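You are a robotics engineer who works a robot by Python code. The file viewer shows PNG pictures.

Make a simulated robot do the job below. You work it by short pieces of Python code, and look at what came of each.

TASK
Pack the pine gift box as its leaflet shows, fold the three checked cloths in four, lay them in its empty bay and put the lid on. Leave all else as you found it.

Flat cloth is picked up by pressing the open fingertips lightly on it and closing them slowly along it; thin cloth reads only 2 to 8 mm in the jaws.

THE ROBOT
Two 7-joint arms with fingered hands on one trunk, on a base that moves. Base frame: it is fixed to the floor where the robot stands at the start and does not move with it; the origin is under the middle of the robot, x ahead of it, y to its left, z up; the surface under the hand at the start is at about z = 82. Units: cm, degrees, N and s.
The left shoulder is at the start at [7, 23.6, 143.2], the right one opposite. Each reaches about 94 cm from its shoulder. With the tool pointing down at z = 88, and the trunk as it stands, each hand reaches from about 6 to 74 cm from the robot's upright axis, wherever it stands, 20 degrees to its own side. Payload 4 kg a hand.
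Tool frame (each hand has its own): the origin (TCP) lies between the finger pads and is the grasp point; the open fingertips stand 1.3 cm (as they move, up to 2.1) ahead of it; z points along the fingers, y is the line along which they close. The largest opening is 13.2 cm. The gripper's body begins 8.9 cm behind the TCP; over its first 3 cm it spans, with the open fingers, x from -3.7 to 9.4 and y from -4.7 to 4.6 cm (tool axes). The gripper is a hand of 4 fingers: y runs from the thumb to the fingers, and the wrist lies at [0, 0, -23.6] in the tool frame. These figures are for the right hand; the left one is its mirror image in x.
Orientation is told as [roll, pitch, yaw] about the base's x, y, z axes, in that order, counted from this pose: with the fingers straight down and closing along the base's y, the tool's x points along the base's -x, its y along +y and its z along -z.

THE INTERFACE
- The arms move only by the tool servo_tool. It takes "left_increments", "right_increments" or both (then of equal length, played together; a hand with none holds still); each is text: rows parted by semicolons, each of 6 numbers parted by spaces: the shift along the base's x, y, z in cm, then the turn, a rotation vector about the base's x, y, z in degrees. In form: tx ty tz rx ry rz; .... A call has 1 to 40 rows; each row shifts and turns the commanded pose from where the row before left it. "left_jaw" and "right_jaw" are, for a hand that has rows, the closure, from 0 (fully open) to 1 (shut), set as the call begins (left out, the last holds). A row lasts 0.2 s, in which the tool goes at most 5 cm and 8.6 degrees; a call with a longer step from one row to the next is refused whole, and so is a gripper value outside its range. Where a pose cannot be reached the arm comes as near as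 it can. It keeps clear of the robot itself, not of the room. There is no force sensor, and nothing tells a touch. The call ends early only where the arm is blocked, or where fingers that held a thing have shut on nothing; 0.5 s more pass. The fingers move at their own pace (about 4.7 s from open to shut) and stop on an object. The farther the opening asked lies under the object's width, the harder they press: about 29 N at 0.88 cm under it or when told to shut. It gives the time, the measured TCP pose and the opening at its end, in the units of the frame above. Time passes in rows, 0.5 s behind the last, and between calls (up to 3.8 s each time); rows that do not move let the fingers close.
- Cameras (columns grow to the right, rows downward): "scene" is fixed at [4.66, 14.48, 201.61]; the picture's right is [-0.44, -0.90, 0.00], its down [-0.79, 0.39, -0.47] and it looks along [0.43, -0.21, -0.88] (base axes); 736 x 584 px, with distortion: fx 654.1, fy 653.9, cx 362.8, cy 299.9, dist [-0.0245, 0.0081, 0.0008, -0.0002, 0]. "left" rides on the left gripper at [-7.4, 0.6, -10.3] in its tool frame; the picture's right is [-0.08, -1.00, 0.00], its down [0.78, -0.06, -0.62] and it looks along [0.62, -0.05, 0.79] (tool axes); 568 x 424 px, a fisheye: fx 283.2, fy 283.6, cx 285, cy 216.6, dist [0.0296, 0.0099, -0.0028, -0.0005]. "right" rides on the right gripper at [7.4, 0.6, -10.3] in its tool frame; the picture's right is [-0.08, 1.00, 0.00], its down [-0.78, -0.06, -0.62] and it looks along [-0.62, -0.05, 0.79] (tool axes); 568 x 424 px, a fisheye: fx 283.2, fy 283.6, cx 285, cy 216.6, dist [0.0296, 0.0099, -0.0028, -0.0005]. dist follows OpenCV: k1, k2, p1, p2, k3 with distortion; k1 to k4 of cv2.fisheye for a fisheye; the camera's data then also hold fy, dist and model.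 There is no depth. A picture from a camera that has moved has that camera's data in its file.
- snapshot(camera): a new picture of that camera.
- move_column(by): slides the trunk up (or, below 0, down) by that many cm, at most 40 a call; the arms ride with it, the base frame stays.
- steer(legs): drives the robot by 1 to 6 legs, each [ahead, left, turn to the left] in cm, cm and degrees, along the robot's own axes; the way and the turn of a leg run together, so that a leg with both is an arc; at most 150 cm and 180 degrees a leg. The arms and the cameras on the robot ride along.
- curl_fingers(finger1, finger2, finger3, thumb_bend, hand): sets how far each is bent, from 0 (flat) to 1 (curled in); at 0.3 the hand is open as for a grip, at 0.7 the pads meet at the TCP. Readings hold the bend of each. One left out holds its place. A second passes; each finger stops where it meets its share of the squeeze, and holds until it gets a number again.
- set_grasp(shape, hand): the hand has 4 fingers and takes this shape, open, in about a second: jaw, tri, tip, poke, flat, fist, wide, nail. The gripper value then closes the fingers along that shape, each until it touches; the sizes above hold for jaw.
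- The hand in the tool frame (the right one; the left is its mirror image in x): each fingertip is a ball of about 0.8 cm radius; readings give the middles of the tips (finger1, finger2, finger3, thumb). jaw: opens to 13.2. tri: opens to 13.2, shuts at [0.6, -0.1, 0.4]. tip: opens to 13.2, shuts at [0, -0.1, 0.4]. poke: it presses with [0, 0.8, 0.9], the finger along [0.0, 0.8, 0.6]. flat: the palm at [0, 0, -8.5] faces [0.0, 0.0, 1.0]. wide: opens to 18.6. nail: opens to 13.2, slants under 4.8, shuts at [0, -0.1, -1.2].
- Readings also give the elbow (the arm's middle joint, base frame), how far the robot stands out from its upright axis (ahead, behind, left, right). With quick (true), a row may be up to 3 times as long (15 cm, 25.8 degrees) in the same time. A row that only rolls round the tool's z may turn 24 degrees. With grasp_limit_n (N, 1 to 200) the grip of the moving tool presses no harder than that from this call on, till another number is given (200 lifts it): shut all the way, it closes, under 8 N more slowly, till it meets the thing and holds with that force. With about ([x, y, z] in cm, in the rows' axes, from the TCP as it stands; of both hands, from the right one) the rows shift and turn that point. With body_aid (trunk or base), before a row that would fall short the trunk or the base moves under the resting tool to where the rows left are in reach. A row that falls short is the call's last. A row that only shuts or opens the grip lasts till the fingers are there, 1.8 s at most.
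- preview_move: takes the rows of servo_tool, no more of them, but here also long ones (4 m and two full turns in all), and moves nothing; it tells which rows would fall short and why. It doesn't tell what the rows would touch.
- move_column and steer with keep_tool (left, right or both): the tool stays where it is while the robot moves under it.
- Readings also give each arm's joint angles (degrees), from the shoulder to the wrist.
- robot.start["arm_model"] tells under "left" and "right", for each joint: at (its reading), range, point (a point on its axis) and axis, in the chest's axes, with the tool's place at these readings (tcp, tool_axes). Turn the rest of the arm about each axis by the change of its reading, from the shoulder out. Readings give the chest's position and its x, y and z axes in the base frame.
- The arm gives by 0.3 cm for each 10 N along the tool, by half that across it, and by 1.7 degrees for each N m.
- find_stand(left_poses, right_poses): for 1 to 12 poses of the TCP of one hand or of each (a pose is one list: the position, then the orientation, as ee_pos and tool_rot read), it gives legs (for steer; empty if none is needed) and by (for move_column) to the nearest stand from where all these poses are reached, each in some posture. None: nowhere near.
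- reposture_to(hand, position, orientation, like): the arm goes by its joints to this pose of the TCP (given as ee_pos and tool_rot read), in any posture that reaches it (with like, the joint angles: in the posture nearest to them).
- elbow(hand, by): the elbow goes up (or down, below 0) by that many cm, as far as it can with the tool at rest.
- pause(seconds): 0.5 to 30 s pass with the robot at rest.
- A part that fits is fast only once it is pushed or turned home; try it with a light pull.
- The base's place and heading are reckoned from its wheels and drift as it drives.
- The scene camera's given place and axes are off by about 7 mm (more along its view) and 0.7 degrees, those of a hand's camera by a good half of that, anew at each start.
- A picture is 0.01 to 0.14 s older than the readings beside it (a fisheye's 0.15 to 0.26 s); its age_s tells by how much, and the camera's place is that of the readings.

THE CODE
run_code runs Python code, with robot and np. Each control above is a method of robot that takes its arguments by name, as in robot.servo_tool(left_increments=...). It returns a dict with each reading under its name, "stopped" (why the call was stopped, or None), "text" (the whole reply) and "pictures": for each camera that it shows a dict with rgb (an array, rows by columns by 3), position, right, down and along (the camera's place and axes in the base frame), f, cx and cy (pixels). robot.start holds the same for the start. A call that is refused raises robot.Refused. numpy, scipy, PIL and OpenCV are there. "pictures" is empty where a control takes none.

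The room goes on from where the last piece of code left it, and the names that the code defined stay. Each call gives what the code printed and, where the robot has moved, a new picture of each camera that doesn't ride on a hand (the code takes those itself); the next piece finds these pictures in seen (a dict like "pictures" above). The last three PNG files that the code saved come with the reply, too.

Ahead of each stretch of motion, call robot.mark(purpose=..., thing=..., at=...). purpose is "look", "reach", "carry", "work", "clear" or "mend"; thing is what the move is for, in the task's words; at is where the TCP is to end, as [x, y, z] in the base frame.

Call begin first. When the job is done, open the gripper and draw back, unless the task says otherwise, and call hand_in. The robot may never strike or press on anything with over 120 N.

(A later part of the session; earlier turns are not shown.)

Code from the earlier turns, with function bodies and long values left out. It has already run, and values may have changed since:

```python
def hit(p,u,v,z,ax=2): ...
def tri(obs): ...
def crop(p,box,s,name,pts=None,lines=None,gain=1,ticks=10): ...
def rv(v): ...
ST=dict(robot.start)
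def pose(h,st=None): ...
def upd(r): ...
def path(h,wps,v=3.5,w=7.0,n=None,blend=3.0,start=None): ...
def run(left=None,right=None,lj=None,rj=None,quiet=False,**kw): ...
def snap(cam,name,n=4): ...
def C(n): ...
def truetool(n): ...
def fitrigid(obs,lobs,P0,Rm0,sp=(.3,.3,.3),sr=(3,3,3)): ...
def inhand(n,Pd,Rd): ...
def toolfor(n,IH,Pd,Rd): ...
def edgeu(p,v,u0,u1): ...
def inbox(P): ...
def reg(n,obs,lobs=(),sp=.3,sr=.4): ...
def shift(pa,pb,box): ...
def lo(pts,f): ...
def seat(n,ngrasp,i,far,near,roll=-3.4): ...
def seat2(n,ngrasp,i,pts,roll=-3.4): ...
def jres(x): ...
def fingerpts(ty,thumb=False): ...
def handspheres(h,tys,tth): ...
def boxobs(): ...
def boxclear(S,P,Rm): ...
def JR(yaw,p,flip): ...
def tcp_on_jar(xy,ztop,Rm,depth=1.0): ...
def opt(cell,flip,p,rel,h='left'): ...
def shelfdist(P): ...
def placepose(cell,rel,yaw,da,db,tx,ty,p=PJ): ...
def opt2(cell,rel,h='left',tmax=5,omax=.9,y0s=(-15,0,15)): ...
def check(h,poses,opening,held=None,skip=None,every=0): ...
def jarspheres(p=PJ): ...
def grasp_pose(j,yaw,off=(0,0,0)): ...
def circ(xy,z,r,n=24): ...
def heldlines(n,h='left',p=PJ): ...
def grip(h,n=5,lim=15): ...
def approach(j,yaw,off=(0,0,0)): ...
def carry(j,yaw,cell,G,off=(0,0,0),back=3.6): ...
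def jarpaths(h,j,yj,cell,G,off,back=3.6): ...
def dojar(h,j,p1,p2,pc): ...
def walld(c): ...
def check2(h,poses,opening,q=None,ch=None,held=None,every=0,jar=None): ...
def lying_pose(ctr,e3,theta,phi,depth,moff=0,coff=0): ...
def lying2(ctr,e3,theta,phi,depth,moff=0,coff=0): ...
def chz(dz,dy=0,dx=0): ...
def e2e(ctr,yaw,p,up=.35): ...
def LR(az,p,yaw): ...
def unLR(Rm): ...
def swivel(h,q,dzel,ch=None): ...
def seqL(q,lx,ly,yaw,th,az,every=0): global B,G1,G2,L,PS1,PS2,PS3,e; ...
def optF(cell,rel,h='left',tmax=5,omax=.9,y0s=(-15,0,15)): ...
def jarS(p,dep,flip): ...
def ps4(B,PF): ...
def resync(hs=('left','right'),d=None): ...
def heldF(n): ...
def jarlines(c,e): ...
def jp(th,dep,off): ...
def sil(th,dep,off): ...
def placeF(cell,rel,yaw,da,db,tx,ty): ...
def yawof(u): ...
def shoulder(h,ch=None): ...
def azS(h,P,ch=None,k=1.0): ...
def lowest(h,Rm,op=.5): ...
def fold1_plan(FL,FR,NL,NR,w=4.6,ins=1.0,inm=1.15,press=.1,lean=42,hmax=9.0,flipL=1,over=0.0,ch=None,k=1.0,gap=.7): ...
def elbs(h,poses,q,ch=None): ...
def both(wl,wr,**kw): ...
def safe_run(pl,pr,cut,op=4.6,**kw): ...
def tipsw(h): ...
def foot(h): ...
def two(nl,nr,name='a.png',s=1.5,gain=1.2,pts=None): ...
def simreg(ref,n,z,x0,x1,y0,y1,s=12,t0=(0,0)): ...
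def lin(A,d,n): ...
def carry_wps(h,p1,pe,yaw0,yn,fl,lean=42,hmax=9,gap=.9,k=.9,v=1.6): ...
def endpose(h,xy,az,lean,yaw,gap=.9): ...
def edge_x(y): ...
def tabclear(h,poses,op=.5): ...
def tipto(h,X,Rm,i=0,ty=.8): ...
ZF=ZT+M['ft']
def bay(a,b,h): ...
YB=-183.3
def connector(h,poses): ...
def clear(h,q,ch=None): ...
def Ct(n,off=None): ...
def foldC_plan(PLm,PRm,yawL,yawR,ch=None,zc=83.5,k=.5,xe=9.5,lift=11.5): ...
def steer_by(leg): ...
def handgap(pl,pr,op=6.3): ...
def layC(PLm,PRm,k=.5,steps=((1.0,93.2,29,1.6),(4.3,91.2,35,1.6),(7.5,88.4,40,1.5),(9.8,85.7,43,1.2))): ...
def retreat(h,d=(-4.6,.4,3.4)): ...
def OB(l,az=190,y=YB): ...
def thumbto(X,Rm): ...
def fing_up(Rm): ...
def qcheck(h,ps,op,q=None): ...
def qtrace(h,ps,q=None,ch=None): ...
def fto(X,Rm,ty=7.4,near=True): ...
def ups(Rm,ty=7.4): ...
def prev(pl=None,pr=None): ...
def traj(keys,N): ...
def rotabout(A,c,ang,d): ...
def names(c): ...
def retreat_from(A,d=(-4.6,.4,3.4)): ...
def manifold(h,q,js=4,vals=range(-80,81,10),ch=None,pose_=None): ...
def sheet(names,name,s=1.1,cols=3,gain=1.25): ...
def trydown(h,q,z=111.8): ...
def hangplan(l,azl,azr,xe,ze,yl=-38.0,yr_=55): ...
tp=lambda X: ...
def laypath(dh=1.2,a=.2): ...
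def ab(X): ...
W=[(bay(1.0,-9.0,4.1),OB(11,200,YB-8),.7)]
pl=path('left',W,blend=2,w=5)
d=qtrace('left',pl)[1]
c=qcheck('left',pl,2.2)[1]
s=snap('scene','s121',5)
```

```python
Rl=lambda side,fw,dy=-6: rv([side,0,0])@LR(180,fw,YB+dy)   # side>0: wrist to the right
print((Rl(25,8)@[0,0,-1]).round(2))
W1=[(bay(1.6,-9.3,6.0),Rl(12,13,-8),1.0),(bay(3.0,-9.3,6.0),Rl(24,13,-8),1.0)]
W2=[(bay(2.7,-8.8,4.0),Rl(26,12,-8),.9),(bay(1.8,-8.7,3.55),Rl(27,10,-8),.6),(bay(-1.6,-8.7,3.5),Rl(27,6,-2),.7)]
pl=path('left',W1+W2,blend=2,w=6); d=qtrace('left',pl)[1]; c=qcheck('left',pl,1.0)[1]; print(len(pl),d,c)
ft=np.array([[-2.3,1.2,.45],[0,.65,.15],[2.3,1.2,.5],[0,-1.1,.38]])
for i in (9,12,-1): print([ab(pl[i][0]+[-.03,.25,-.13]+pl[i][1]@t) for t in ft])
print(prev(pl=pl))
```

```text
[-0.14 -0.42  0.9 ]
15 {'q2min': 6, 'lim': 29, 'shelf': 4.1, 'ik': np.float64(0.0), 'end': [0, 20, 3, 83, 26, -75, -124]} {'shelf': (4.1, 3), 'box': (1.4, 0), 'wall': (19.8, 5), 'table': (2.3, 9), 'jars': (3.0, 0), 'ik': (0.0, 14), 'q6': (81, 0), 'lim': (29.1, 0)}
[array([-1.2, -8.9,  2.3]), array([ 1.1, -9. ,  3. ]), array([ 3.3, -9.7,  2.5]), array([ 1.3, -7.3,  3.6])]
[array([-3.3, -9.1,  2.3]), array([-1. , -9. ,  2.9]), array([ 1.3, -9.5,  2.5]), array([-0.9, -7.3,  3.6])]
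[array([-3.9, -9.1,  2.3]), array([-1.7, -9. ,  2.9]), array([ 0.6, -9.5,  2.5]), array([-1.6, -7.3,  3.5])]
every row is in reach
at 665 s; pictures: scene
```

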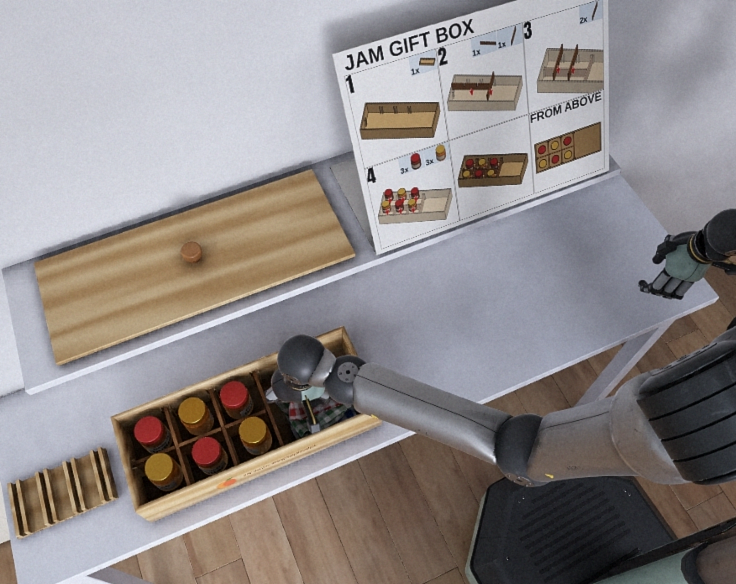

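```python
for n,pts in (('l119',(((280,270),1.8),((320,268),1.8),((320,268),3),((340,260),1.8),((340,260),3),((312,248),4.5),((312,248),5.2),((328,112),3.3),((205,278),1.8))),('l121',(((280,257),1.8),((312,260),4.5),((312,260),5.2),((352,116),3.3),((235,252),1.8)))):
    print(n,[(uv,h_,ab(hit(C(n),*uv,ZF+h_))[:2].tolist()) for uv,h_ in pts])
print([ab(hit(C('s118'),272,395,ZF+h_)+[1,0,0]) for h_ in (2,3)])
crop(C('l119'),(240,190,380,300),8,'a.png',ticks=10,gain=1.3); crop(C('l121'),(240,190,380,300),8,'b.png',ticks=10,gain=1.3)
```

```text
l119 [((280, 270), 1.8, [7.0, -9.0]), ((320, 268), 1.8, [7.1, -6.1]), ((320, 268), 3, [5.2, -6.6]), ((340, 260), 1.8, [6.2, -4.8]), ((340, 260), 3, [4.5, -5.4]), ((312, 248), 4.5, [1.1, -7.8]), ((312, 248), 5.2, [0.1, -8.0]), ((328, 112), 3.3, [-5.4, -7.7]), ((205, 278), 1.8, [7.7, -14.4])]
l121 [((280, 257), 1.8, [8.8, -9.5]), ((312, 260), 4.5, [5.3, -7.7]), ((312, 260), 5.2, [4.2, -7.9]), ((352, 116), 3.3, [-2.5, -6.1]), ((235, 252), 1.8, [7.7, -12.4])]
[array([ 4.5, -5.3,  2. ]), array([ 4. , -5.3,  3. ])]
at 665 s; pictures: a.png, b.png
```

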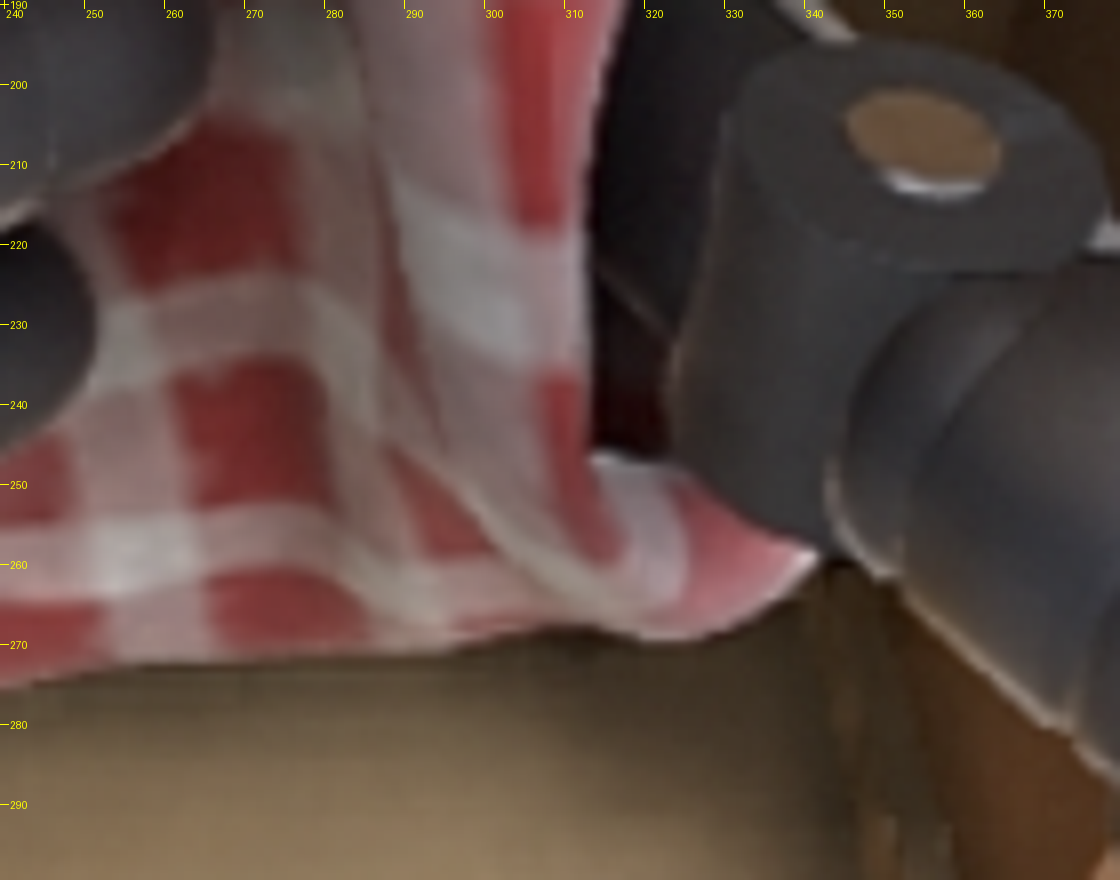

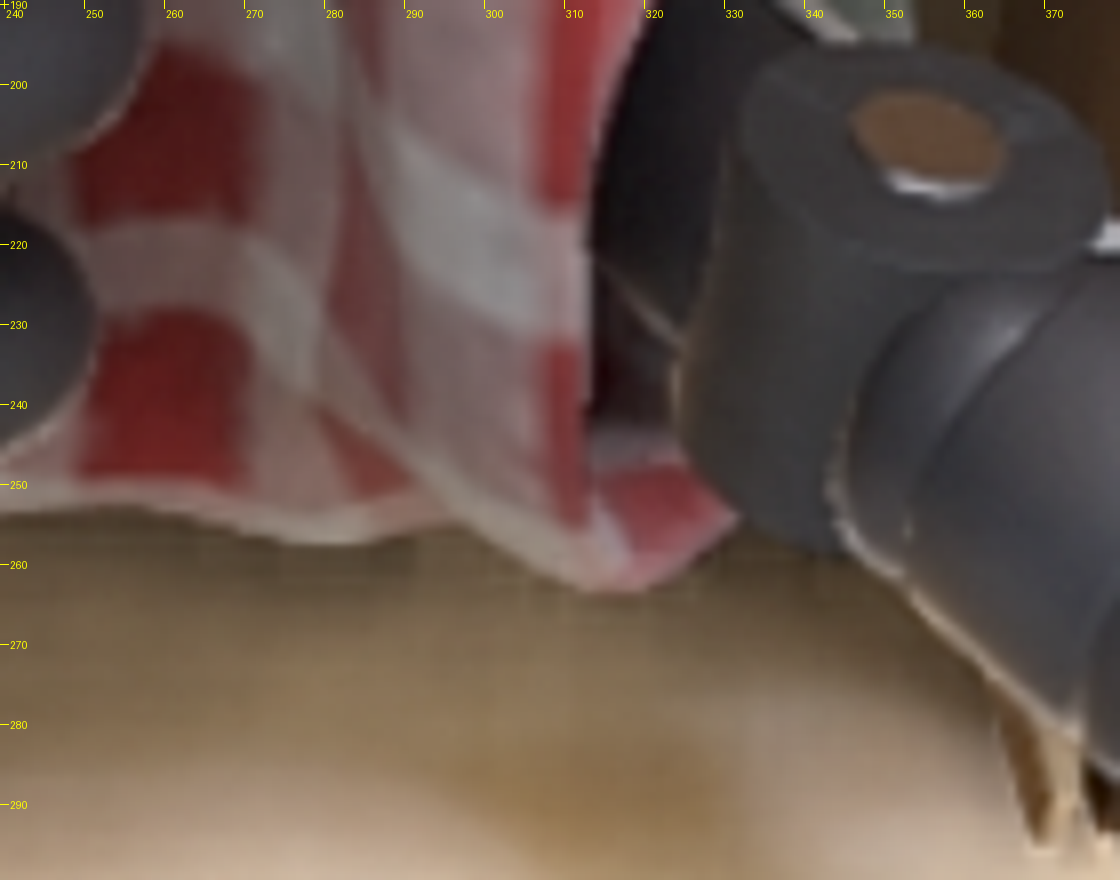

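```python
W=[(bay(1.2,-9.6,4.1),Rl(-2,8,-8),.5),(bay(.4,-9.9,3.8),Rl(-5,5,-7),.6),(bay(-2.3,-9.9,3.8),Rl(-6,1,-1),.6)]
pl=path('left',W,blend=2,w=5); d=qtrace('left',pl)[1]; c=qcheck('left',pl,1.0)[1]; print(len(pl),d,c)
ft=np.array([[-2.3,2.4,.47],[0,.65,.15],[2.3,2.3,.55],[0,-1.1,.38]])
for i in (3,6,-1): print([ab(pl[i][0]+[-.03,.25,-.13]+pl[i][1]@t) for t in ft])
assert d['lim']>7 and d['shelf']>3.3 and c['box'][0]>.4
robot.mark(purpose='mend',thing='red checked cloth: comb its rolled corner outward',at=[float(v) for v in pl[-1][0]])
upd(robot.curl_fingers(finger2=.76,thumb_bend=.71,hand='left'))
run(left=pl); print(ST['left_fingertips'])
l_=snap('left','l122',4); s=snap('scene','s122',5); crop(C('l122'),(100,40,440,340),3.2,'a.png',ticks=20,gain=1.5); crop(s,(250,330,400,460),6.5,'b.png',ticks=10,gain=1.3)
```

```text
10 {'q2min': 6, 'lim': 21, 'shelf': 3.9, 'ik': np.float64(0.0), 'end': [17, 9, 42, 72, 1, -94, -137]} {'shelf': (3.9, 3), 'box': (0.8, 9), 'wall': (21.6, 0), 'table': (3.1, 0), 'jars': (1.2, 8), 'ik': (0.0, 9), 'q6': (94, 9), 'lim': (21.3, 9)}
[array([ -2.1, -11.7,   3.2]), array([  0.3, -10.3,   3.6]), array([  2.4, -12.2,   3.6]), array([ 0.5, -8.5,  3.3])]
[array([ -3.7, -12. ,   3.3]), array([ -1.3, -10.3,   3.6]), array([  0.9, -12.1,   3.5]), array([-1.2, -8.6,  3.2])]
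[array([ -4.7, -12.1,   3.4]), array([ -2.4, -10.3,   3.6]), array([ -0.1, -12. ,   3.4]), array([-2.3, -8.6,  3.2])]
left [46.54  7.38 86.66] [5.2, 1.3, 176.2] open 2.68 err [-0.07  0.27 -0.17] 0.8 q [16.2, 8.5, 41.8, 73.2, 0.2, -93.6, -136.1] elb [19.18, -14.5, 113.01]
right [ 38.49 -65.83  92.1 ] [-13.5, -9.3, 51.0] open 3.98 err [-0.01  0.17  0.1 ] 0.4 q [-17.4, 6.5, 1.9, 121.0, -61.9, -84.2, -76.3] elb [0.11, -72.8, 111.19]
t 668.6 base [0.38, -44.87, -0.3] chest [0.73, -45.07, 145.0] stopped None
[[-2.31, 2.41, 0.47], [0.01, 0.7, 0.05], [2.27, 2.3, 0.55], [-0.01, -1.04, 0.45]]
at 669 s; pictures: scene, a.png, b.png
```

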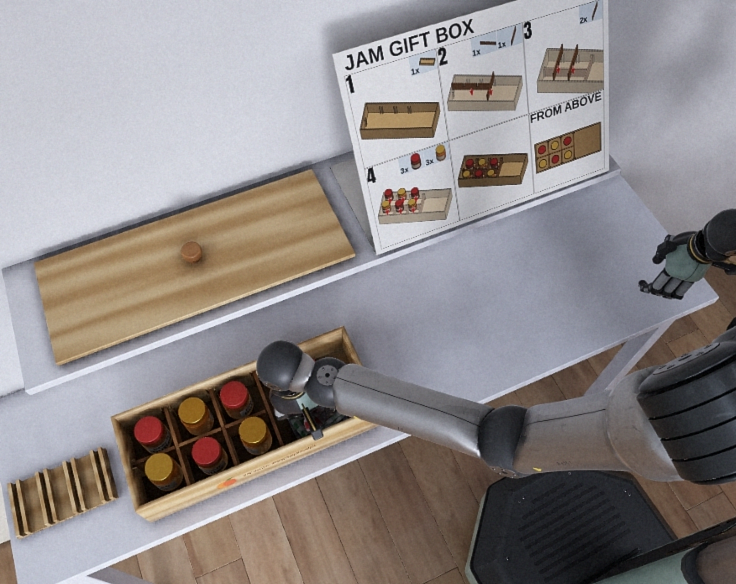

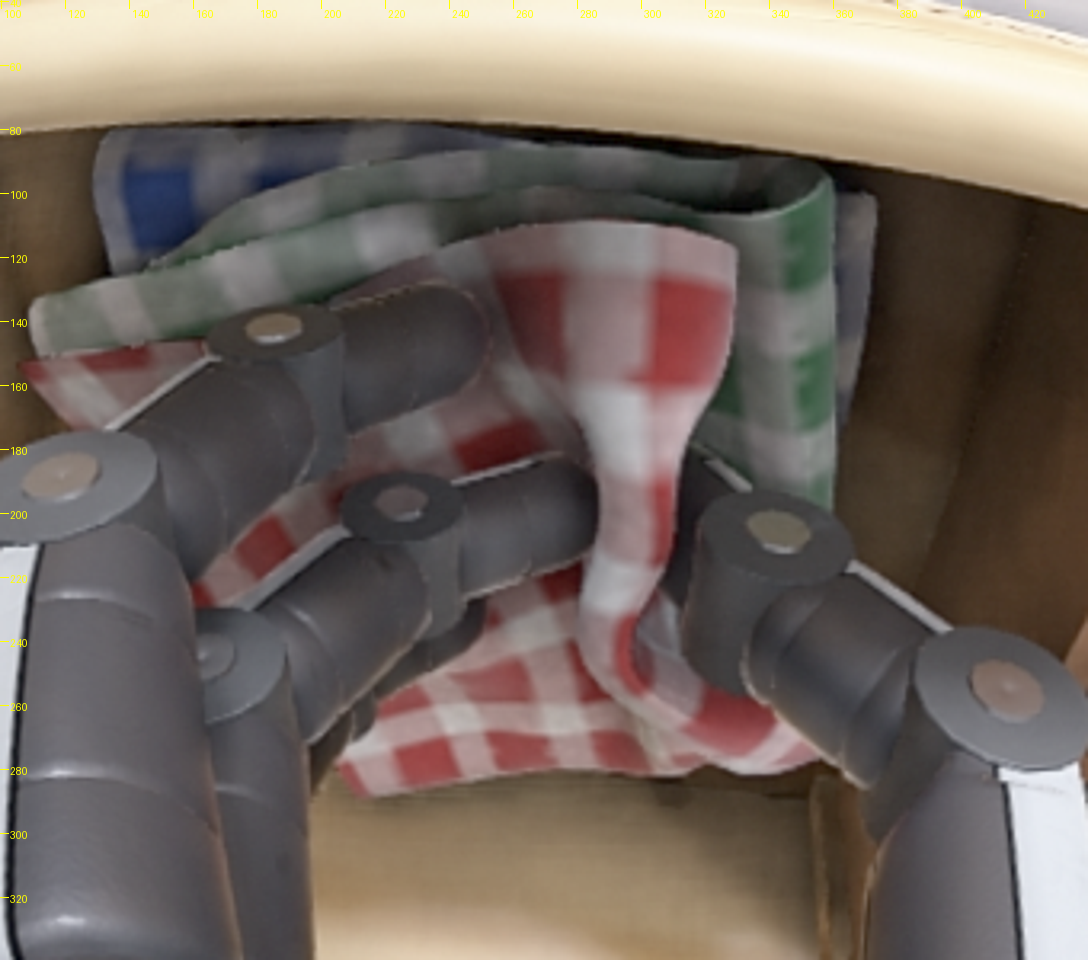

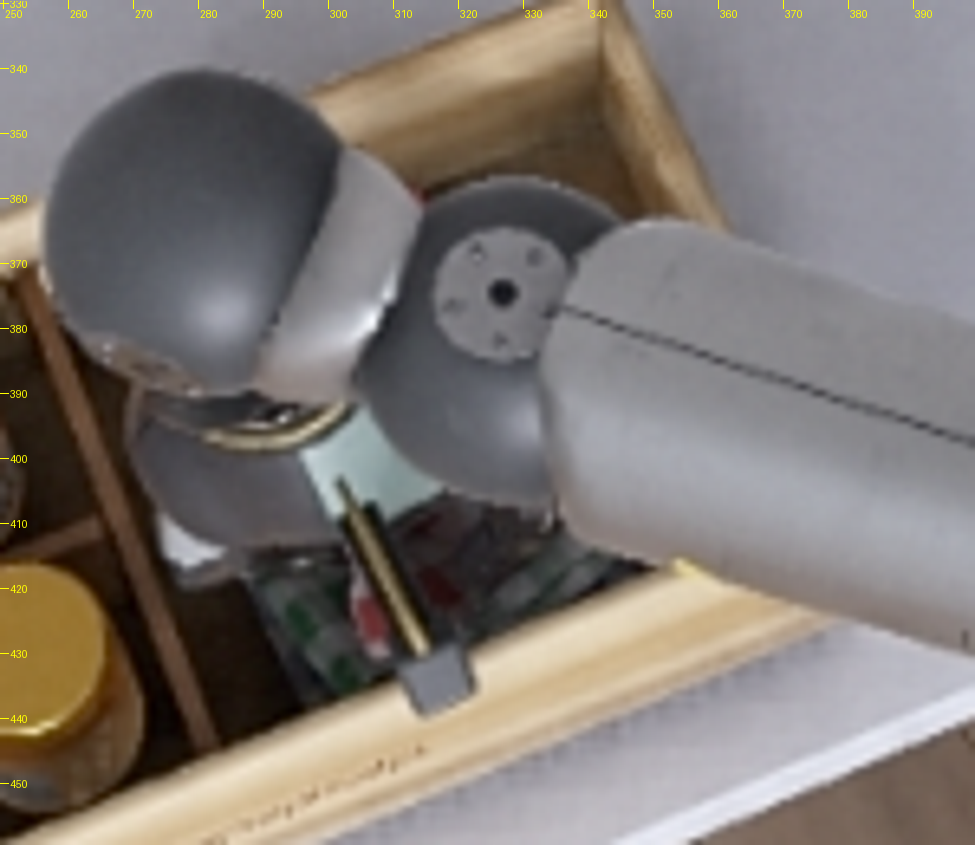

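```python
pl=path('left',[(bay(-2.5,-9.2,4.0),Rl(6,3,-1),.4)],blend=2,w=4); c=qcheck('left',pl,2.2)[1]; print(len(pl),c)
run(left=pl,quiet=True)
robot.mark(purpose='clear',thing='red checked cloth',at=[float(v) for v in bay(-1.5,-12,11)])
upd(robot.curl_fingers(finger2=.62,thumb_bend=.65,hand='left'))
pl=path('left',[(bay(-2.5,-8.9,6.8),Rl(8,5,-1),1.0),(bay(-1.8,-12,10.5),Rl(5,10,0),1.5)],blend=2); d=qtrace('left',pl)[1]; c=qcheck('left',pl,2.4)[1]; print(len(pl),d,c)
assert d['lim']>7 and d['shelf']>3.3 and c['box'][0]>.4
run(left=pl)
l_=snap('left','l123',6); s=snap('scene','s123',5); crop(C('l123'),(120,20,420,280),3.7,'a.png',ticks=20,gain=1.5); crop(s,(250,330,400,460),6.5,'b.png',ticks=10,gain=1.3)
```

```text
6 {'shelf': (4.7, 0), 'box': (0.8, 0), 'wall': (24.3, 0), 'table': (3.1, 0), 'jars': (1.1, 0), 'ik': (0.0, 5), 'q6': (93, 0), 'lim': (21.6, 0)}
9 {'q2min': 3, 'lim': 22, 'shelf': 4.9, 'ik': np.float64(0.0), 'end': [7, 3, 35, 96, 3, -93, -132]} {'shelf': (4.9, 2), 'box': (1.1, 0), 'wall': (24.2, 8), 'table': (3.4, 0), 'jars': (1.9, 0), 'ik': (0.0, 8), 'q6': (93, 8), 'lim': (22.0, 8)}
left [46.92  5.23 93.37] [-6.3, 9.5, 176.0] open 3.21 err [-0.07  0.24 -0.16] 0.7 q [6.3, 3.1, 35.3, 97.2, 1.6, -92.7, -130.5] elb [13.8, -17.9, 110.99]
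right [ 38.49 -65.85  92.09] [-13.5, -9.3, 51.0] open 3.98 err [-0.01  0.15  0.09] 0.4 q [-17.3, 6.5, 1.9, 121.0, -61.9, -84.2, -76.3] elb [0.11, -72.7, 111.2]
t 673.1 base [0.38, -44.87, -0.3] chest [0.7, -45.12, 145.0] stopped None
at 673 s; pictures: scene, a.png, b.png
```

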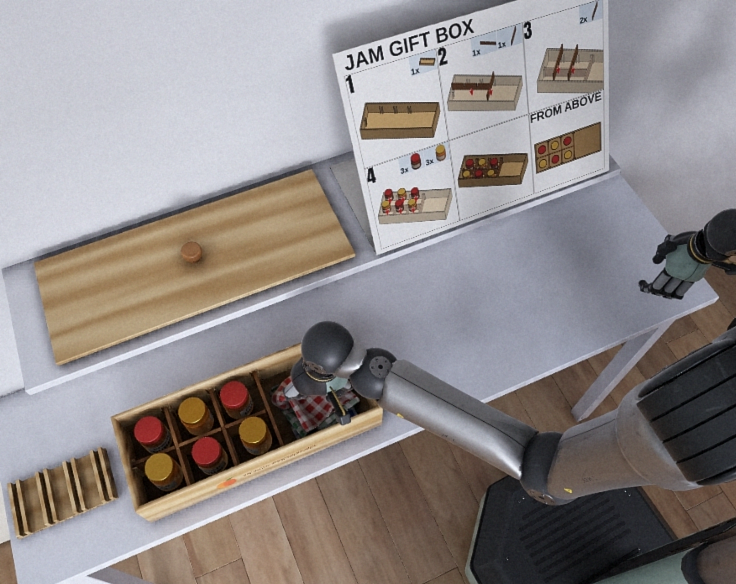

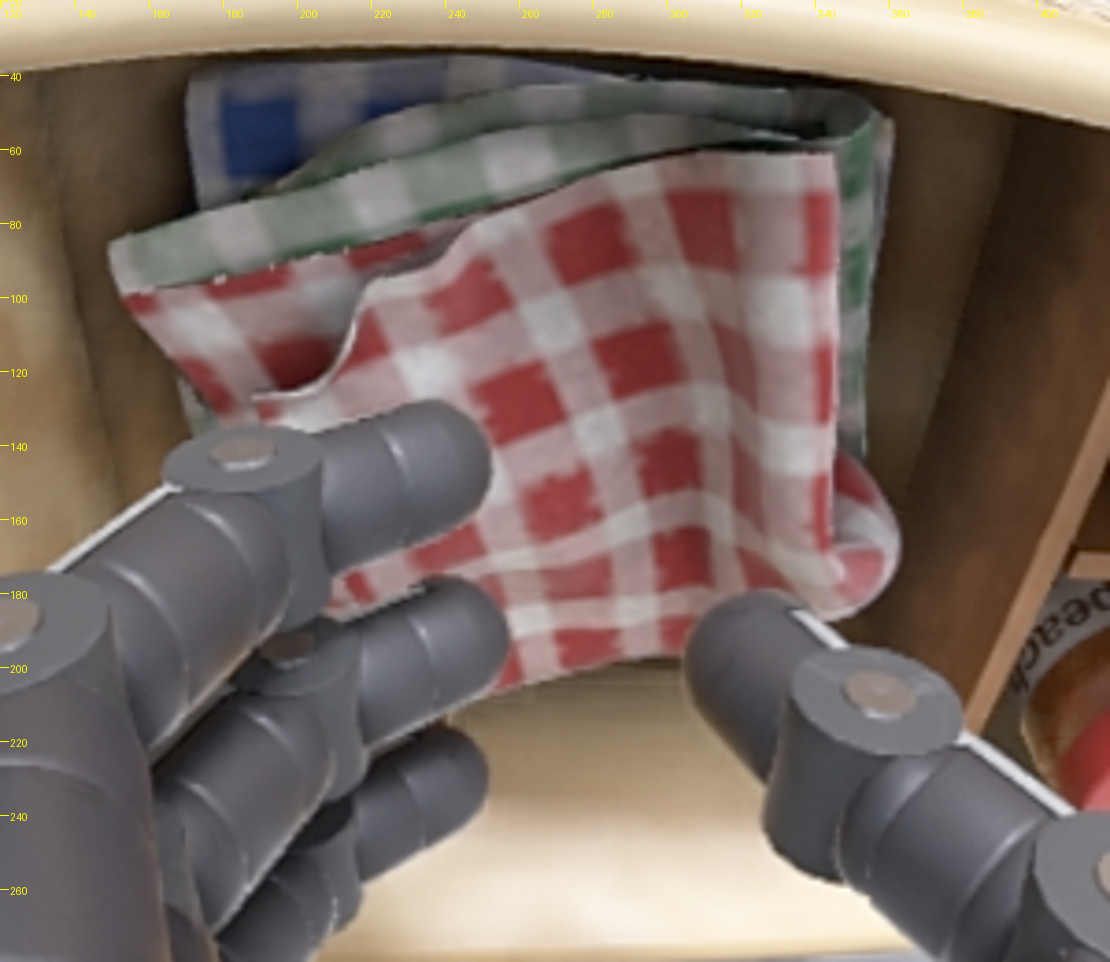

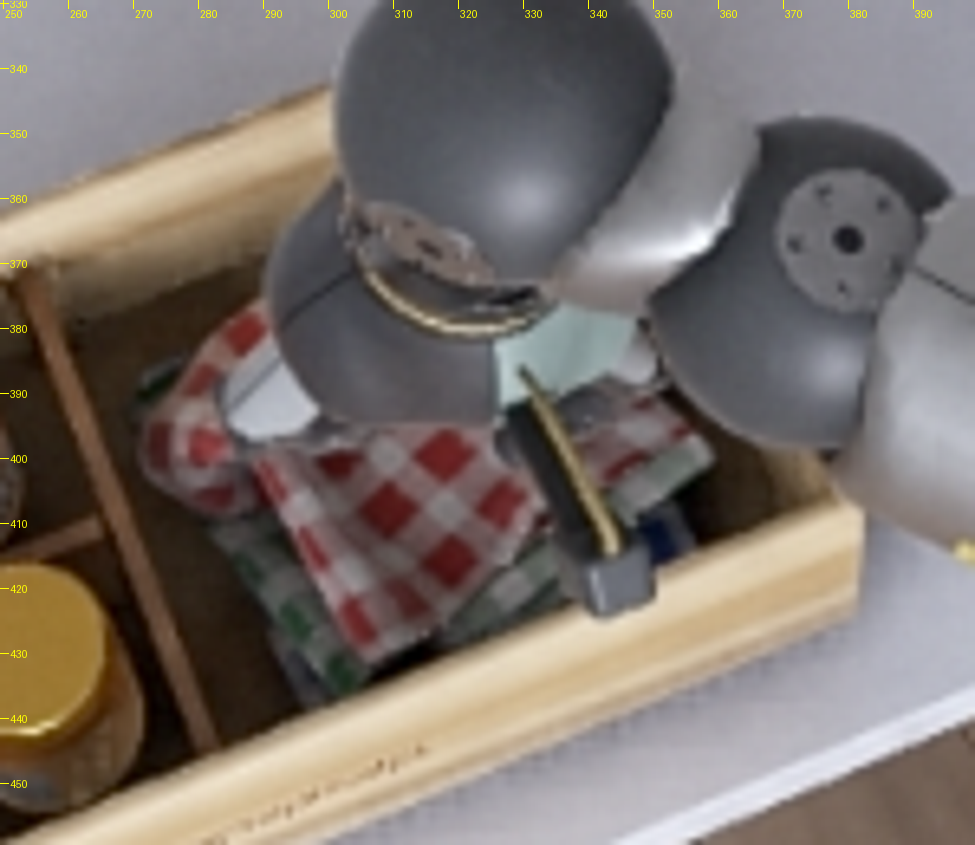

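```python
for uv,hs in (((345,62),(3.0,3.6)),((345,112),(3.5,4.2)),((345,133),(3.8,4.5)),((345,168),(4.5,5.2)),((362,165),(2,3)),((346,141),(1.6,2.2))):
    print(uv,[ab(hit(C('l123'),*uv,ZF+h_)).tolist() for h_ in hs])
for n,a_,b_ in (('near end',(345,62),(305.5,431)),('red2 near',(344,113),(295,409)),('kink red',(352,172),(280.5,398))):
    p=dict(C('s123')); p['position']=p['position']+[1.0,0,0]
    X,e=tri([(C('l123'),*a_),(p,*b_)]); print(n,ab(X),e)
# rightward laying, checked in the model
def layR(dh=0): return [(bay(.3,-9.0,12.6),Rl(4,13,0),1.2),(bay(.3,-9.0,11.6),Rl(2,12,0),.8),(bay(.3,-12.4,10.2),Rl(-4,11,0),1.3),(bay(.3,-15.0,8.2),Rl(-10,10,0),1.3),(bay(.3,-16.9,5.9),Rl(-15,9,0),1.2),(bay(.3,-17.6,4.3),Rl(-17,8,0),1.0)]
p_=path('left',layR(),blend=2); print(qtrace('left',p_)[1],qcheck('left',p_,3.0)[1])
```

```text
(345, 62) [[-5.8, -8.1, 3.0], [-6.0, -8.3, 3.6]]
(345, 112) [[-2.7, -7.6, 3.5], [-3.1, -7.9, 4.2]]
(345, 133) [[-1.4, -7.4, 3.8], [-1.8, -7.7, 4.5]]
(345, 168) [[1.0, -7.1, 4.5], [0.4, -7.4, 5.2]]
(362, 165) [[2.6, -4.6, 2.0], [1.8, -5.1, 3.0]]
(346, 141) [[0.7, -6.3, 1.6], [0.3, -6.5, 2.2]]
near end [-5.9 -8.6  4.5] [0.39, 0.39]
red2 near [-1.7 -8.   3.8] [1.08, 1.08]
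kink red [ 2.2 -6.4  3.9] [0.37, 0.37]
{'q2min': -2, 'lim': 17, 'shelf': 4.3, 'ik': np.float64(0.0), 'end': [21, -2, 52, 77, 0, -97, -140]} {'shelf': (4.3, 10), 'box': (-0.2, 16), 'wall': (22.1, 7), 'table': (3.1, 16), 'jars': (6.1, 5), 'ik': (0.0, 16), 'q6': (98, 13), 'lim': (17.4, 11)}
at 673 s; pictures: none, as the robot has not moved
```

```python
pl=path('left',[(bay(-.5,-8.8,7.8),OB(10,220),1.7),(bay(-.3,-8.9,3.8),OB(9.5,215),1.0)],blend=2); d=qtrace('left',pl)[1]; c=qcheck('left',pl,3.1)[1]; print(len(pl),d,c)
assert d['lim']>7 and d['shelf']>3.3 and c['box'][0]>.4
robot.mark(purpose='mend',thing='red checked cloth: its lower half is rolled under, lift it to lay it anew',at=[float(v) for v in pl[-1][0]])
run(left=pl,lj=.765); print([ab(t) for t in tipsw('left')])
l_=snap('left','l124',4); crop(C('l124'),(140,30,440,300),3.6,'a.png',ticks=20,gain=1.5)
```

```text
9 {'q2min': 3, 'lim': 22, 'shelf': 3.9, 'ik': np.float64(0.0), 'end': [11, 7, 35, 79, 1, -83, -131]} {'shelf': (3.9, 3), 'box': (0.6, 7), 'wall': (22.7, 6), 'table': (2.8, 8), 'jars': (1.9, 8), 'ik': (0.0, 8), 'q6': (93, 0), 'lim': (22.3, 0)}
left [48.59  8.18 86.69] [-6.6, 7.5, 176.5] open 3.15 err [-0.08  0.18 -0.14] 0.7 q [10.5, 6.8, 34.5, 79.8, 7.5, -82.1, -135.6] elb [16.32, -15.8, 111.81]
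right [ 38.48 -65.83  92.1 ] [-13.5, -9.3, 51.0] open 3.98 err [-0.02  0.17  0.1 ] 0.4 q [-17.4, 6.5, 1.9, 121.0, -61.9, -84.2, -76.3] elb [0.09, -72.79, 111.19]
t 675.2 base [0.38, -44.87, -0.3] chest [0.71, -45.09, 145.01] stopped None
[array([ -2.6, -11.1,   2.6]), array([ -0.3, -11. ,   2.8]), array([  2. , -10.9,   3.1]), array([-0.4, -6.2,  3.6])]
at 675 s; pictures: scene, a.png
```

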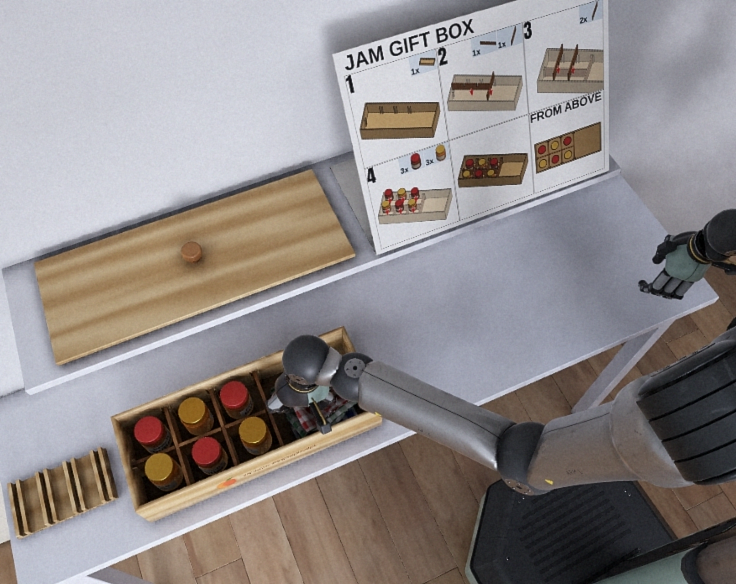

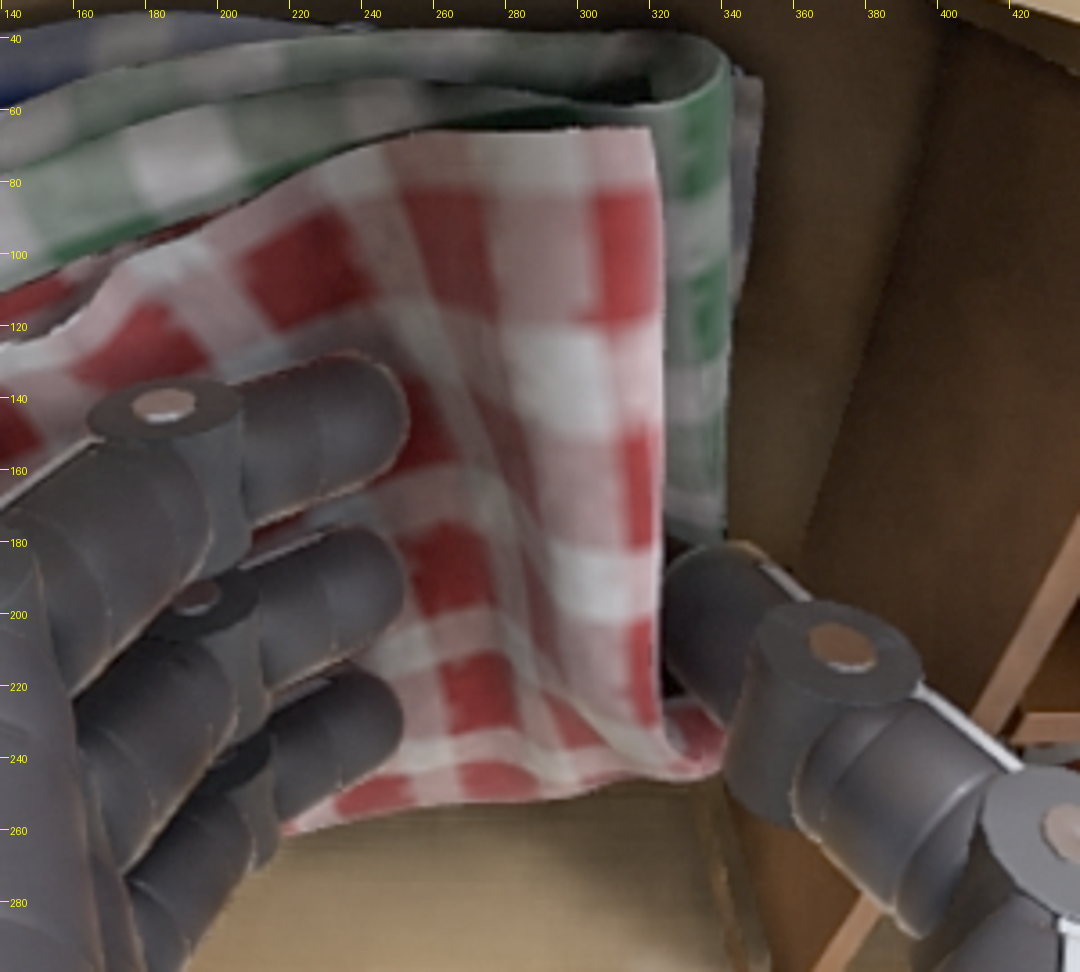

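```python
upd(robot.curl_fingers(finger2=.76,thumb_bend=.71,hand='left')); print(ST['left_fingertips'])
l_=snap('left','l125',3); crop(C('l125'),(140,30,440,300),3,'c.png',ticks=20,gain=1.5)
pl=path('left',[(bay(-.3,-9.6,6.2),OB(9,205),.9),(bay(-.4,-11.8,9.5),OB(12,192),1.3),(bay(-.9,-13.5,14.2),OB(16,188),1.3)],blend=2); d=qtrace('left',pl)[1]; c=qcheck('left',pl,3.1)[1]; print(len(pl),d,c)
assert d['lim']>7 and d['shelf']>3.0 and c['box'][0]>.4
run(left=pl); print(ST['left_fingertips'])
l_=snap('left','l126',1); s=snap('scene','s126',2); crop(C('l126'),(140,0,440,320),3.2,'a.png',ticks=20,gain=1.3); crop(s,(250,320,400,450),6.5,'b.png',ticks=10,gain=1.3)
```

```text
[[-2.31, 2.41, 0.47], [0.05, 0.68, 0.07], [2.27, 2.3, 0.55], [0.02, -1.04, 0.33]]
12 {'q2min': -2, 'lim': 19, 'shelf': 4.0, 'ik': np.float64(0.0), 'end': [10, -2, 40, 103, 6, -96, -139]} {'shelf': (4.0, 11), 'box': (0.6, 0), 'wall': (22.7, 0), 'table': (3.0, 0), 'jars': (2.0, 0), 'ik': (0.0, 11), 'q6': (96, 11), 'lim': (19.2, 11)}
left [47.76  3.68 97.12] [-3.5, 15.4, 176.6] open 2.68 err [-0.04  0.24 -0.11] 0.6 q [9.2, -2.2, 40.1, 103.9, 4.3, -95.8, -137.5] elb [15.41, -21.0, 111.1]
right [ 38.5  -65.85  92.09] [-13.5, -9.3, 51.0] open 3.98 err [0.   0.15 0.09] 0.4 q [-17.3, 6.5, 1.9, 121.0, -61.9, -84.2, -76.3] elb [0.09, -72.79, 111.19]
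t 679.4 base [0.38, -44.87, -0.3] chest [0.71, -45.11, 145.01] stopped None
[[-2.31, 2.41, 0.47], [0.05, 0.68, 0.07], [2.27, 2.3, 0.55], [0.0, -1.11, 0.37]]
at 680 s; pictures: scene, c.png, a.png, b.png
```

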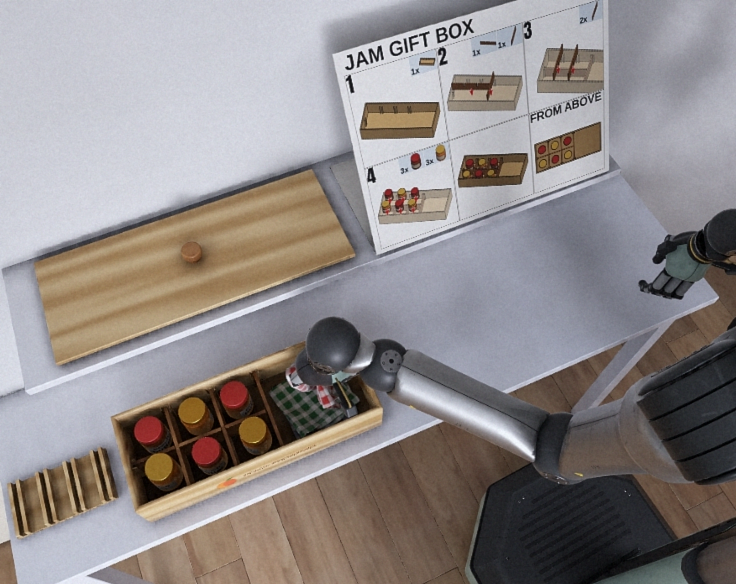

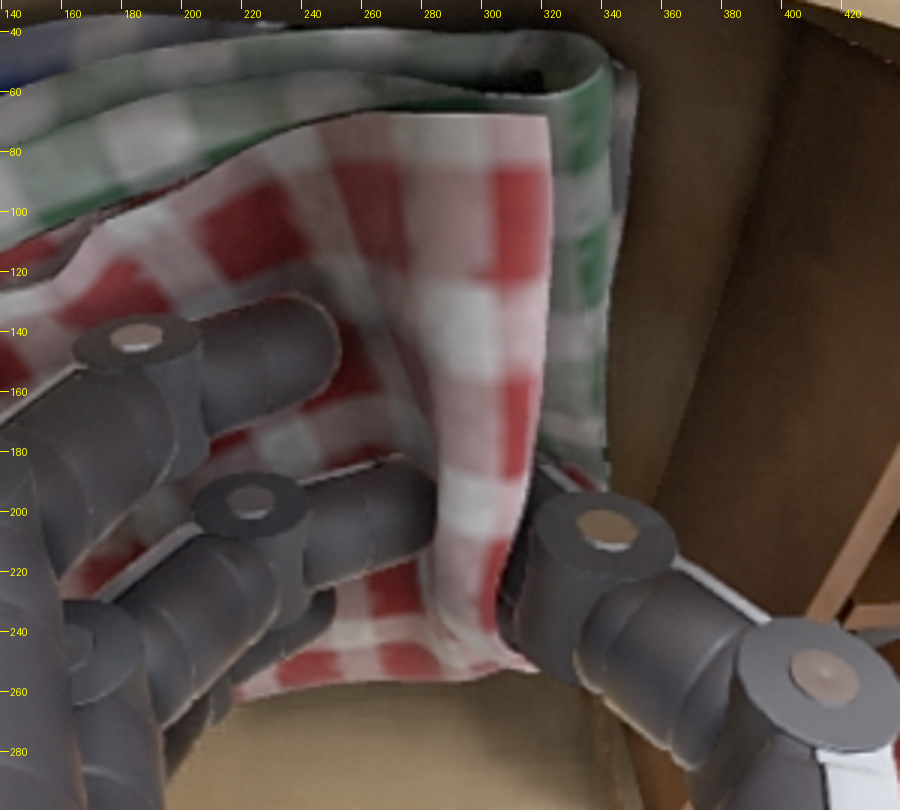

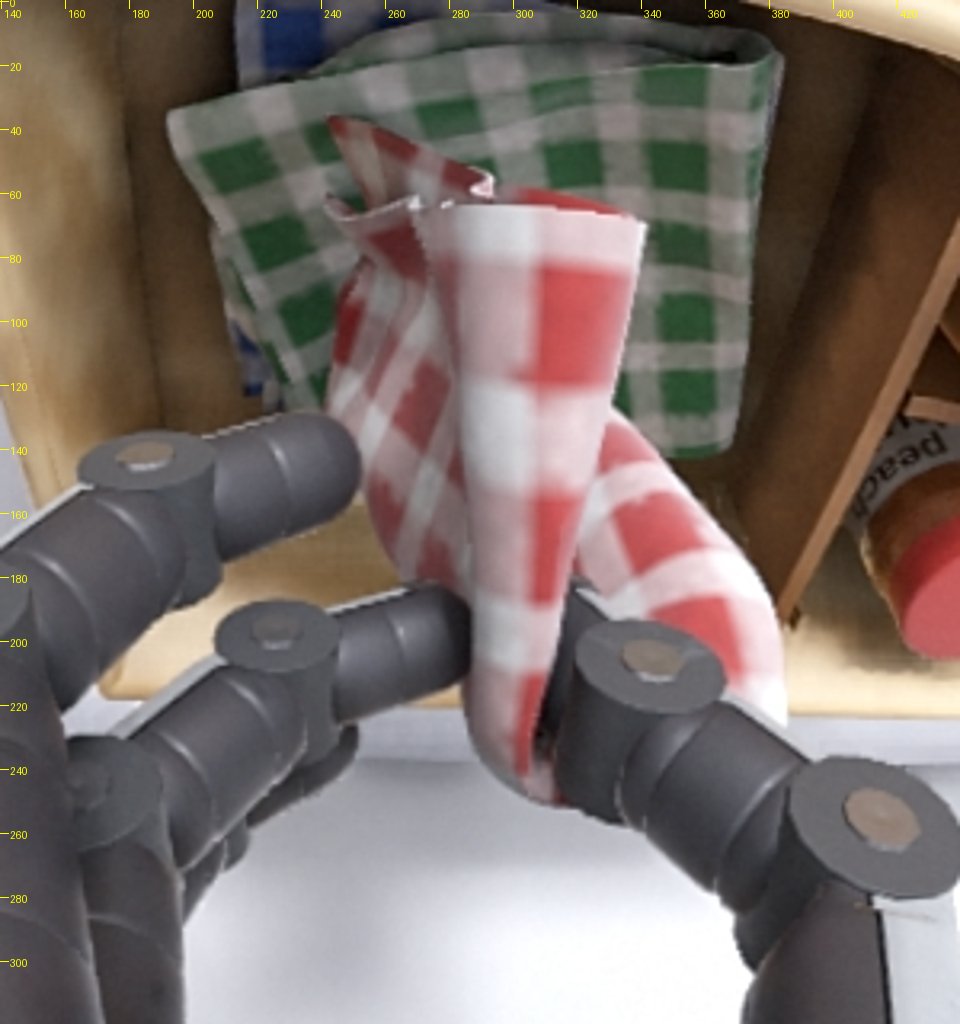

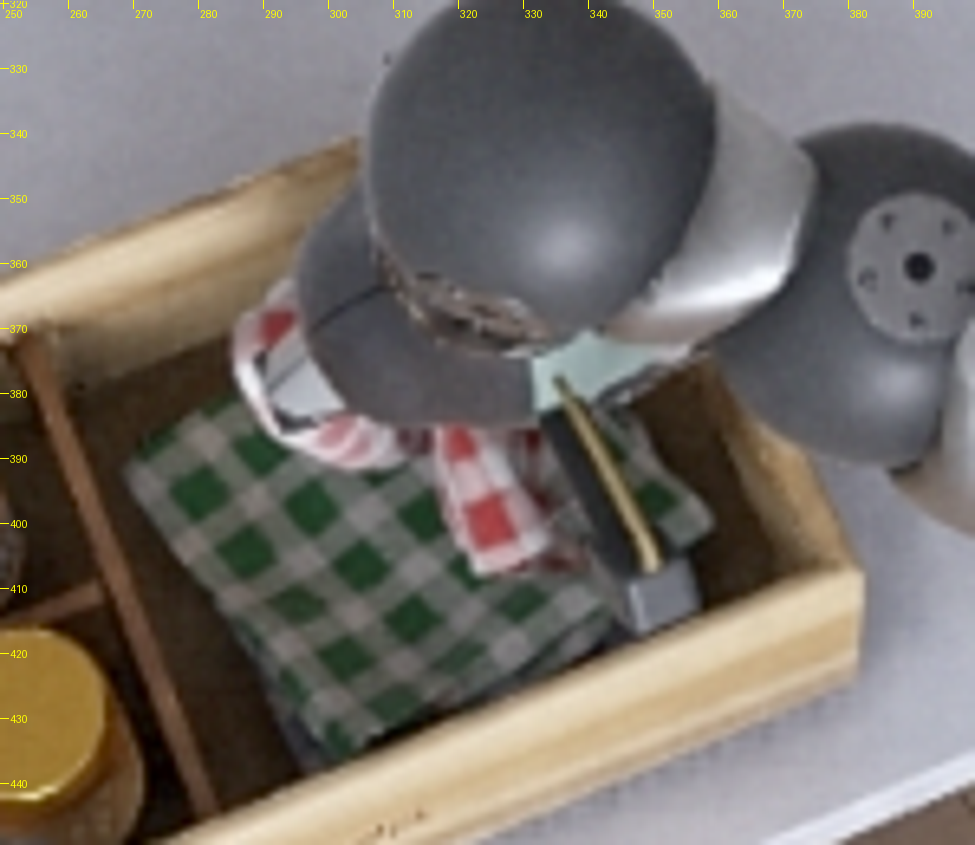

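```python
l_=snap('left','l127',2); s=snap('scene','s127',3); crop(C('l127'),(140,0,440,320),3,'a.png',ticks=20,gain=1.3)
T0=pose('left')[0]; print('tcp',ab(T0))
for n,uv,dz in (('BR',(243,37),-10.3),('A',(242,60),-7.8),('far low',(243,130),-9.5),('flap low',(331,127),-7),('flap low',(331,127),-9),('flap top',(385,215),-1.5),('ridge near',(341,69),0)):
    print(n,ab(hit(C('l127'),*uv,T0[2]+dz)))
def layR(a=0.0,be=-17.0,le=-20): return [(bay(a,-6.2,13.6),Rl(6,15,0),1.8),(bay(a+.2,-5.9,12.5),Rl(5,14,0),.7),(bay(a+.2,-9.5,11.3),Rl(0,13,0),1.2),(bay(a,-13,9.3),Rl(-7,12,0),1.3),(bay(a-.3,be+1.4,6.8),Rl(le+6,10,0),1.2),(bay(a-.6,be,4.4),Rl(le,8,0),1.0)]
for be,le in ((-17,-20),(-17,-16),(-16.6,-18)):
    p_=path('left',layR(0,be,le),blend=2); print(be,le,len(p_),qtrace('left',p_)[1],qcheck('left',p_,3.1)[1])
```

```text
tcp [ -1.  -13.3  14.1]
BR [ -4.4 -16.1   3.8]
A [ -3.8 -15.9   6.3]
far low [  2.6 -16.    4.6]
flap low [  0.1 -10.2   7.1]
flap low [ 1.5 -9.6  5.1]
flap top [ 2.  -7.2 12.6]
ridge near [ -7.1 -12.4  14.1]
-17 -20 20 {'q2min': -2, 'lim': 16, 'shelf': 3.7, 'ik': np.float64(0.0), 'end': [22, -1, 55, 76, 3, -99, -145]} {'shelf': (3.7, 3), 'box': (0.5, 19), 'wall': (22.3, 6), 'table': (3.1, 19), 'jars': (5.2, 6), 'ik': (0.0, 19), 'lim': (16.0, 19)}
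-17 -16 20 {'q2min': -2, 'lim': 18, 'shelf': 3.7, 'ik': np.float64(0.0), 'end': [19, -2, 51, 79, 3, -97, -143]} {'shelf': (3.7, 3), 'box': (0.3, 19), 'wall': (22.3, 6), 'table': (3.2, 19), 'jars': (5.2, 6), 'ik': (0.0, 19), 'q6': (97, 19), 'lim': (18.1, 19)}
-16.6 -18 20 {'q2min': -2, 'lim': 17, 'shelf': 3.7, 'ik': np.float64(0.0), 'end': [21, -1, 53, 77, 3, -98, -145]} {'shelf': (3.7, 3), 'box': (0.8, 19), 'wall': (22.3, 6), 'table': (3.1, 19), 'jars': (5.2, 6), 'ik': (0.0, 19), 'q6': (98, 19), 'lim': (17.1, 19)}
at 680 s; pictures: a.png
```

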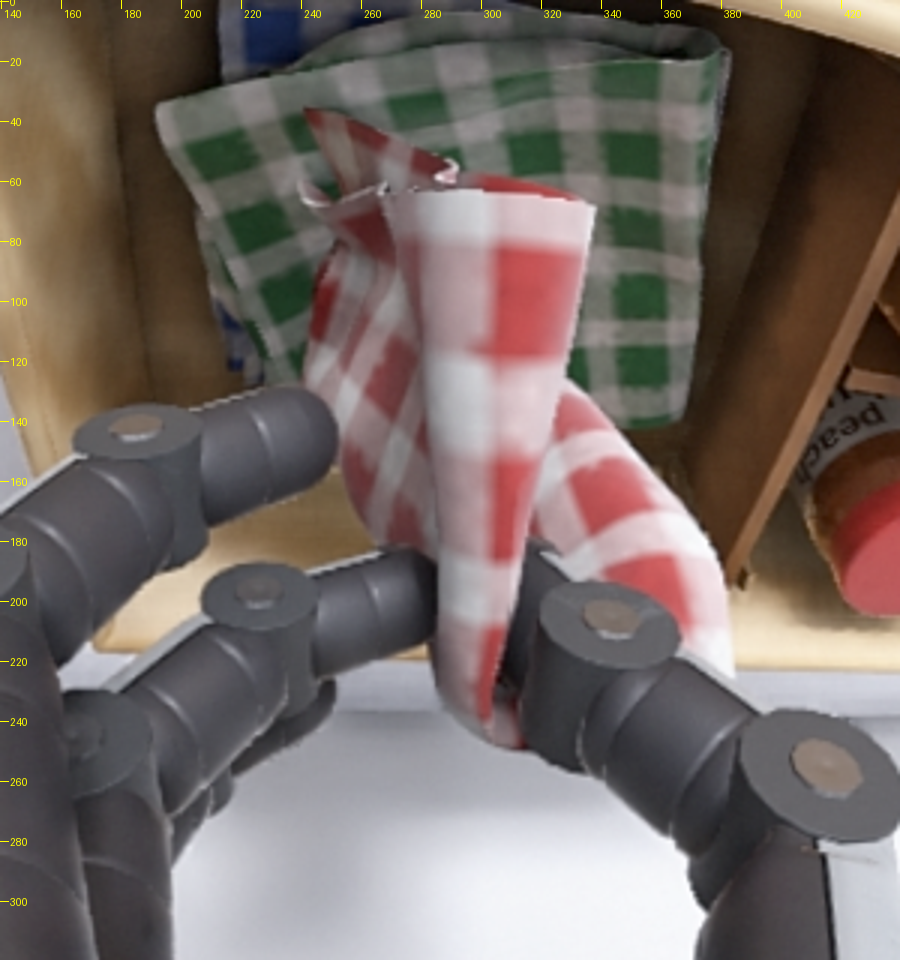

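```python
W=[(bay(.3,-7.0,14.6),Rl(6,17,0),1.8),(bay(.7,-4.7,14.0),Rl(7,17,0),1.0),(bay(.7,-4.9,12.9),Rl(6,15,0),.7),(bay(.4,-9.2,11.9),Rl(1,14,0),1.2),(bay(.1,-12.7,9.9),Rl(-6,12,0),1.3),(bay(-.2,-15.3,7.4),Rl(-13,10,0),1.2),(bay(-.5,-16.7,4.8),Rl(-18,8,0),1.0)]
pl=path('left',W,blend=2); d=qtrace('left',pl)[1]; c=qcheck('left',pl,3.1)[1]; print(len(pl),d,c); print(prev(pl=pl))
assert d['lim']>7 and d['shelf']>3.0 and c['box'][0]>.4 and d['q2min']>-7
robot.mark(purpose='carry',thing='red checked cloth: lay it in the bay',at=[float(v) for v in pl[-1][0]])
run(left=pl); print(ST['left_fingertips'])
l_=snap('left','l128',3); s=snap('scene','s128',4); crop(C('l128'),(140,0,568,340),2.7,'a.png',ticks=20,gain=1.4); crop(s,(250,320,400,450),6.5,'b.png',ticks=10,gain=1.3)
```

```text
23 {'q2min': -2, 'lim': 16, 'shelf': 3.1, 'ik': np.float64(0.0), 'end': [21, -1, 53, 78, 3, -98, -145]} {'shelf': (3.1, 4), 'box': (0.7, 22), 'wall': (21.8, 6), 'table': (3.5, 22), 'jars': (5.3, 8), 'ik': (0.0, 22), 'lim': (16.5, 19)}
every row is in reach
left [47.97  0.46 87.65] [17.2, 8.5, 179.8] open 2.68 err [-0.05  0.24 -0.18] 0.8 q [20.6, -1.6, 53.7, 78.7, -0.3, -98.3, -141.5] elb [21.4, -20.11, 113.09]
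right [ 38.48 -65.85  92.09] [-13.5, -9.3, 51.0] open 3.98 err [-0.02  0.15  0.09] 0.4 q [-17.4, 6.6, 1.9, 121.0, -61.9, -84.2, -76.3] elb [0.09, -72.79, 111.19]
t 685.0 base [0.38, -44.87, -0.3] chest [0.73, -45.1, 145.01] stopped None
[[-2.31, 2.41, 0.47], [0.05, 0.68, 0.07], [2.27, 2.3, 0.55], [0.0, -1.11, 0.37]]
at 685 s; pictures: scene, a.png, b.png
```

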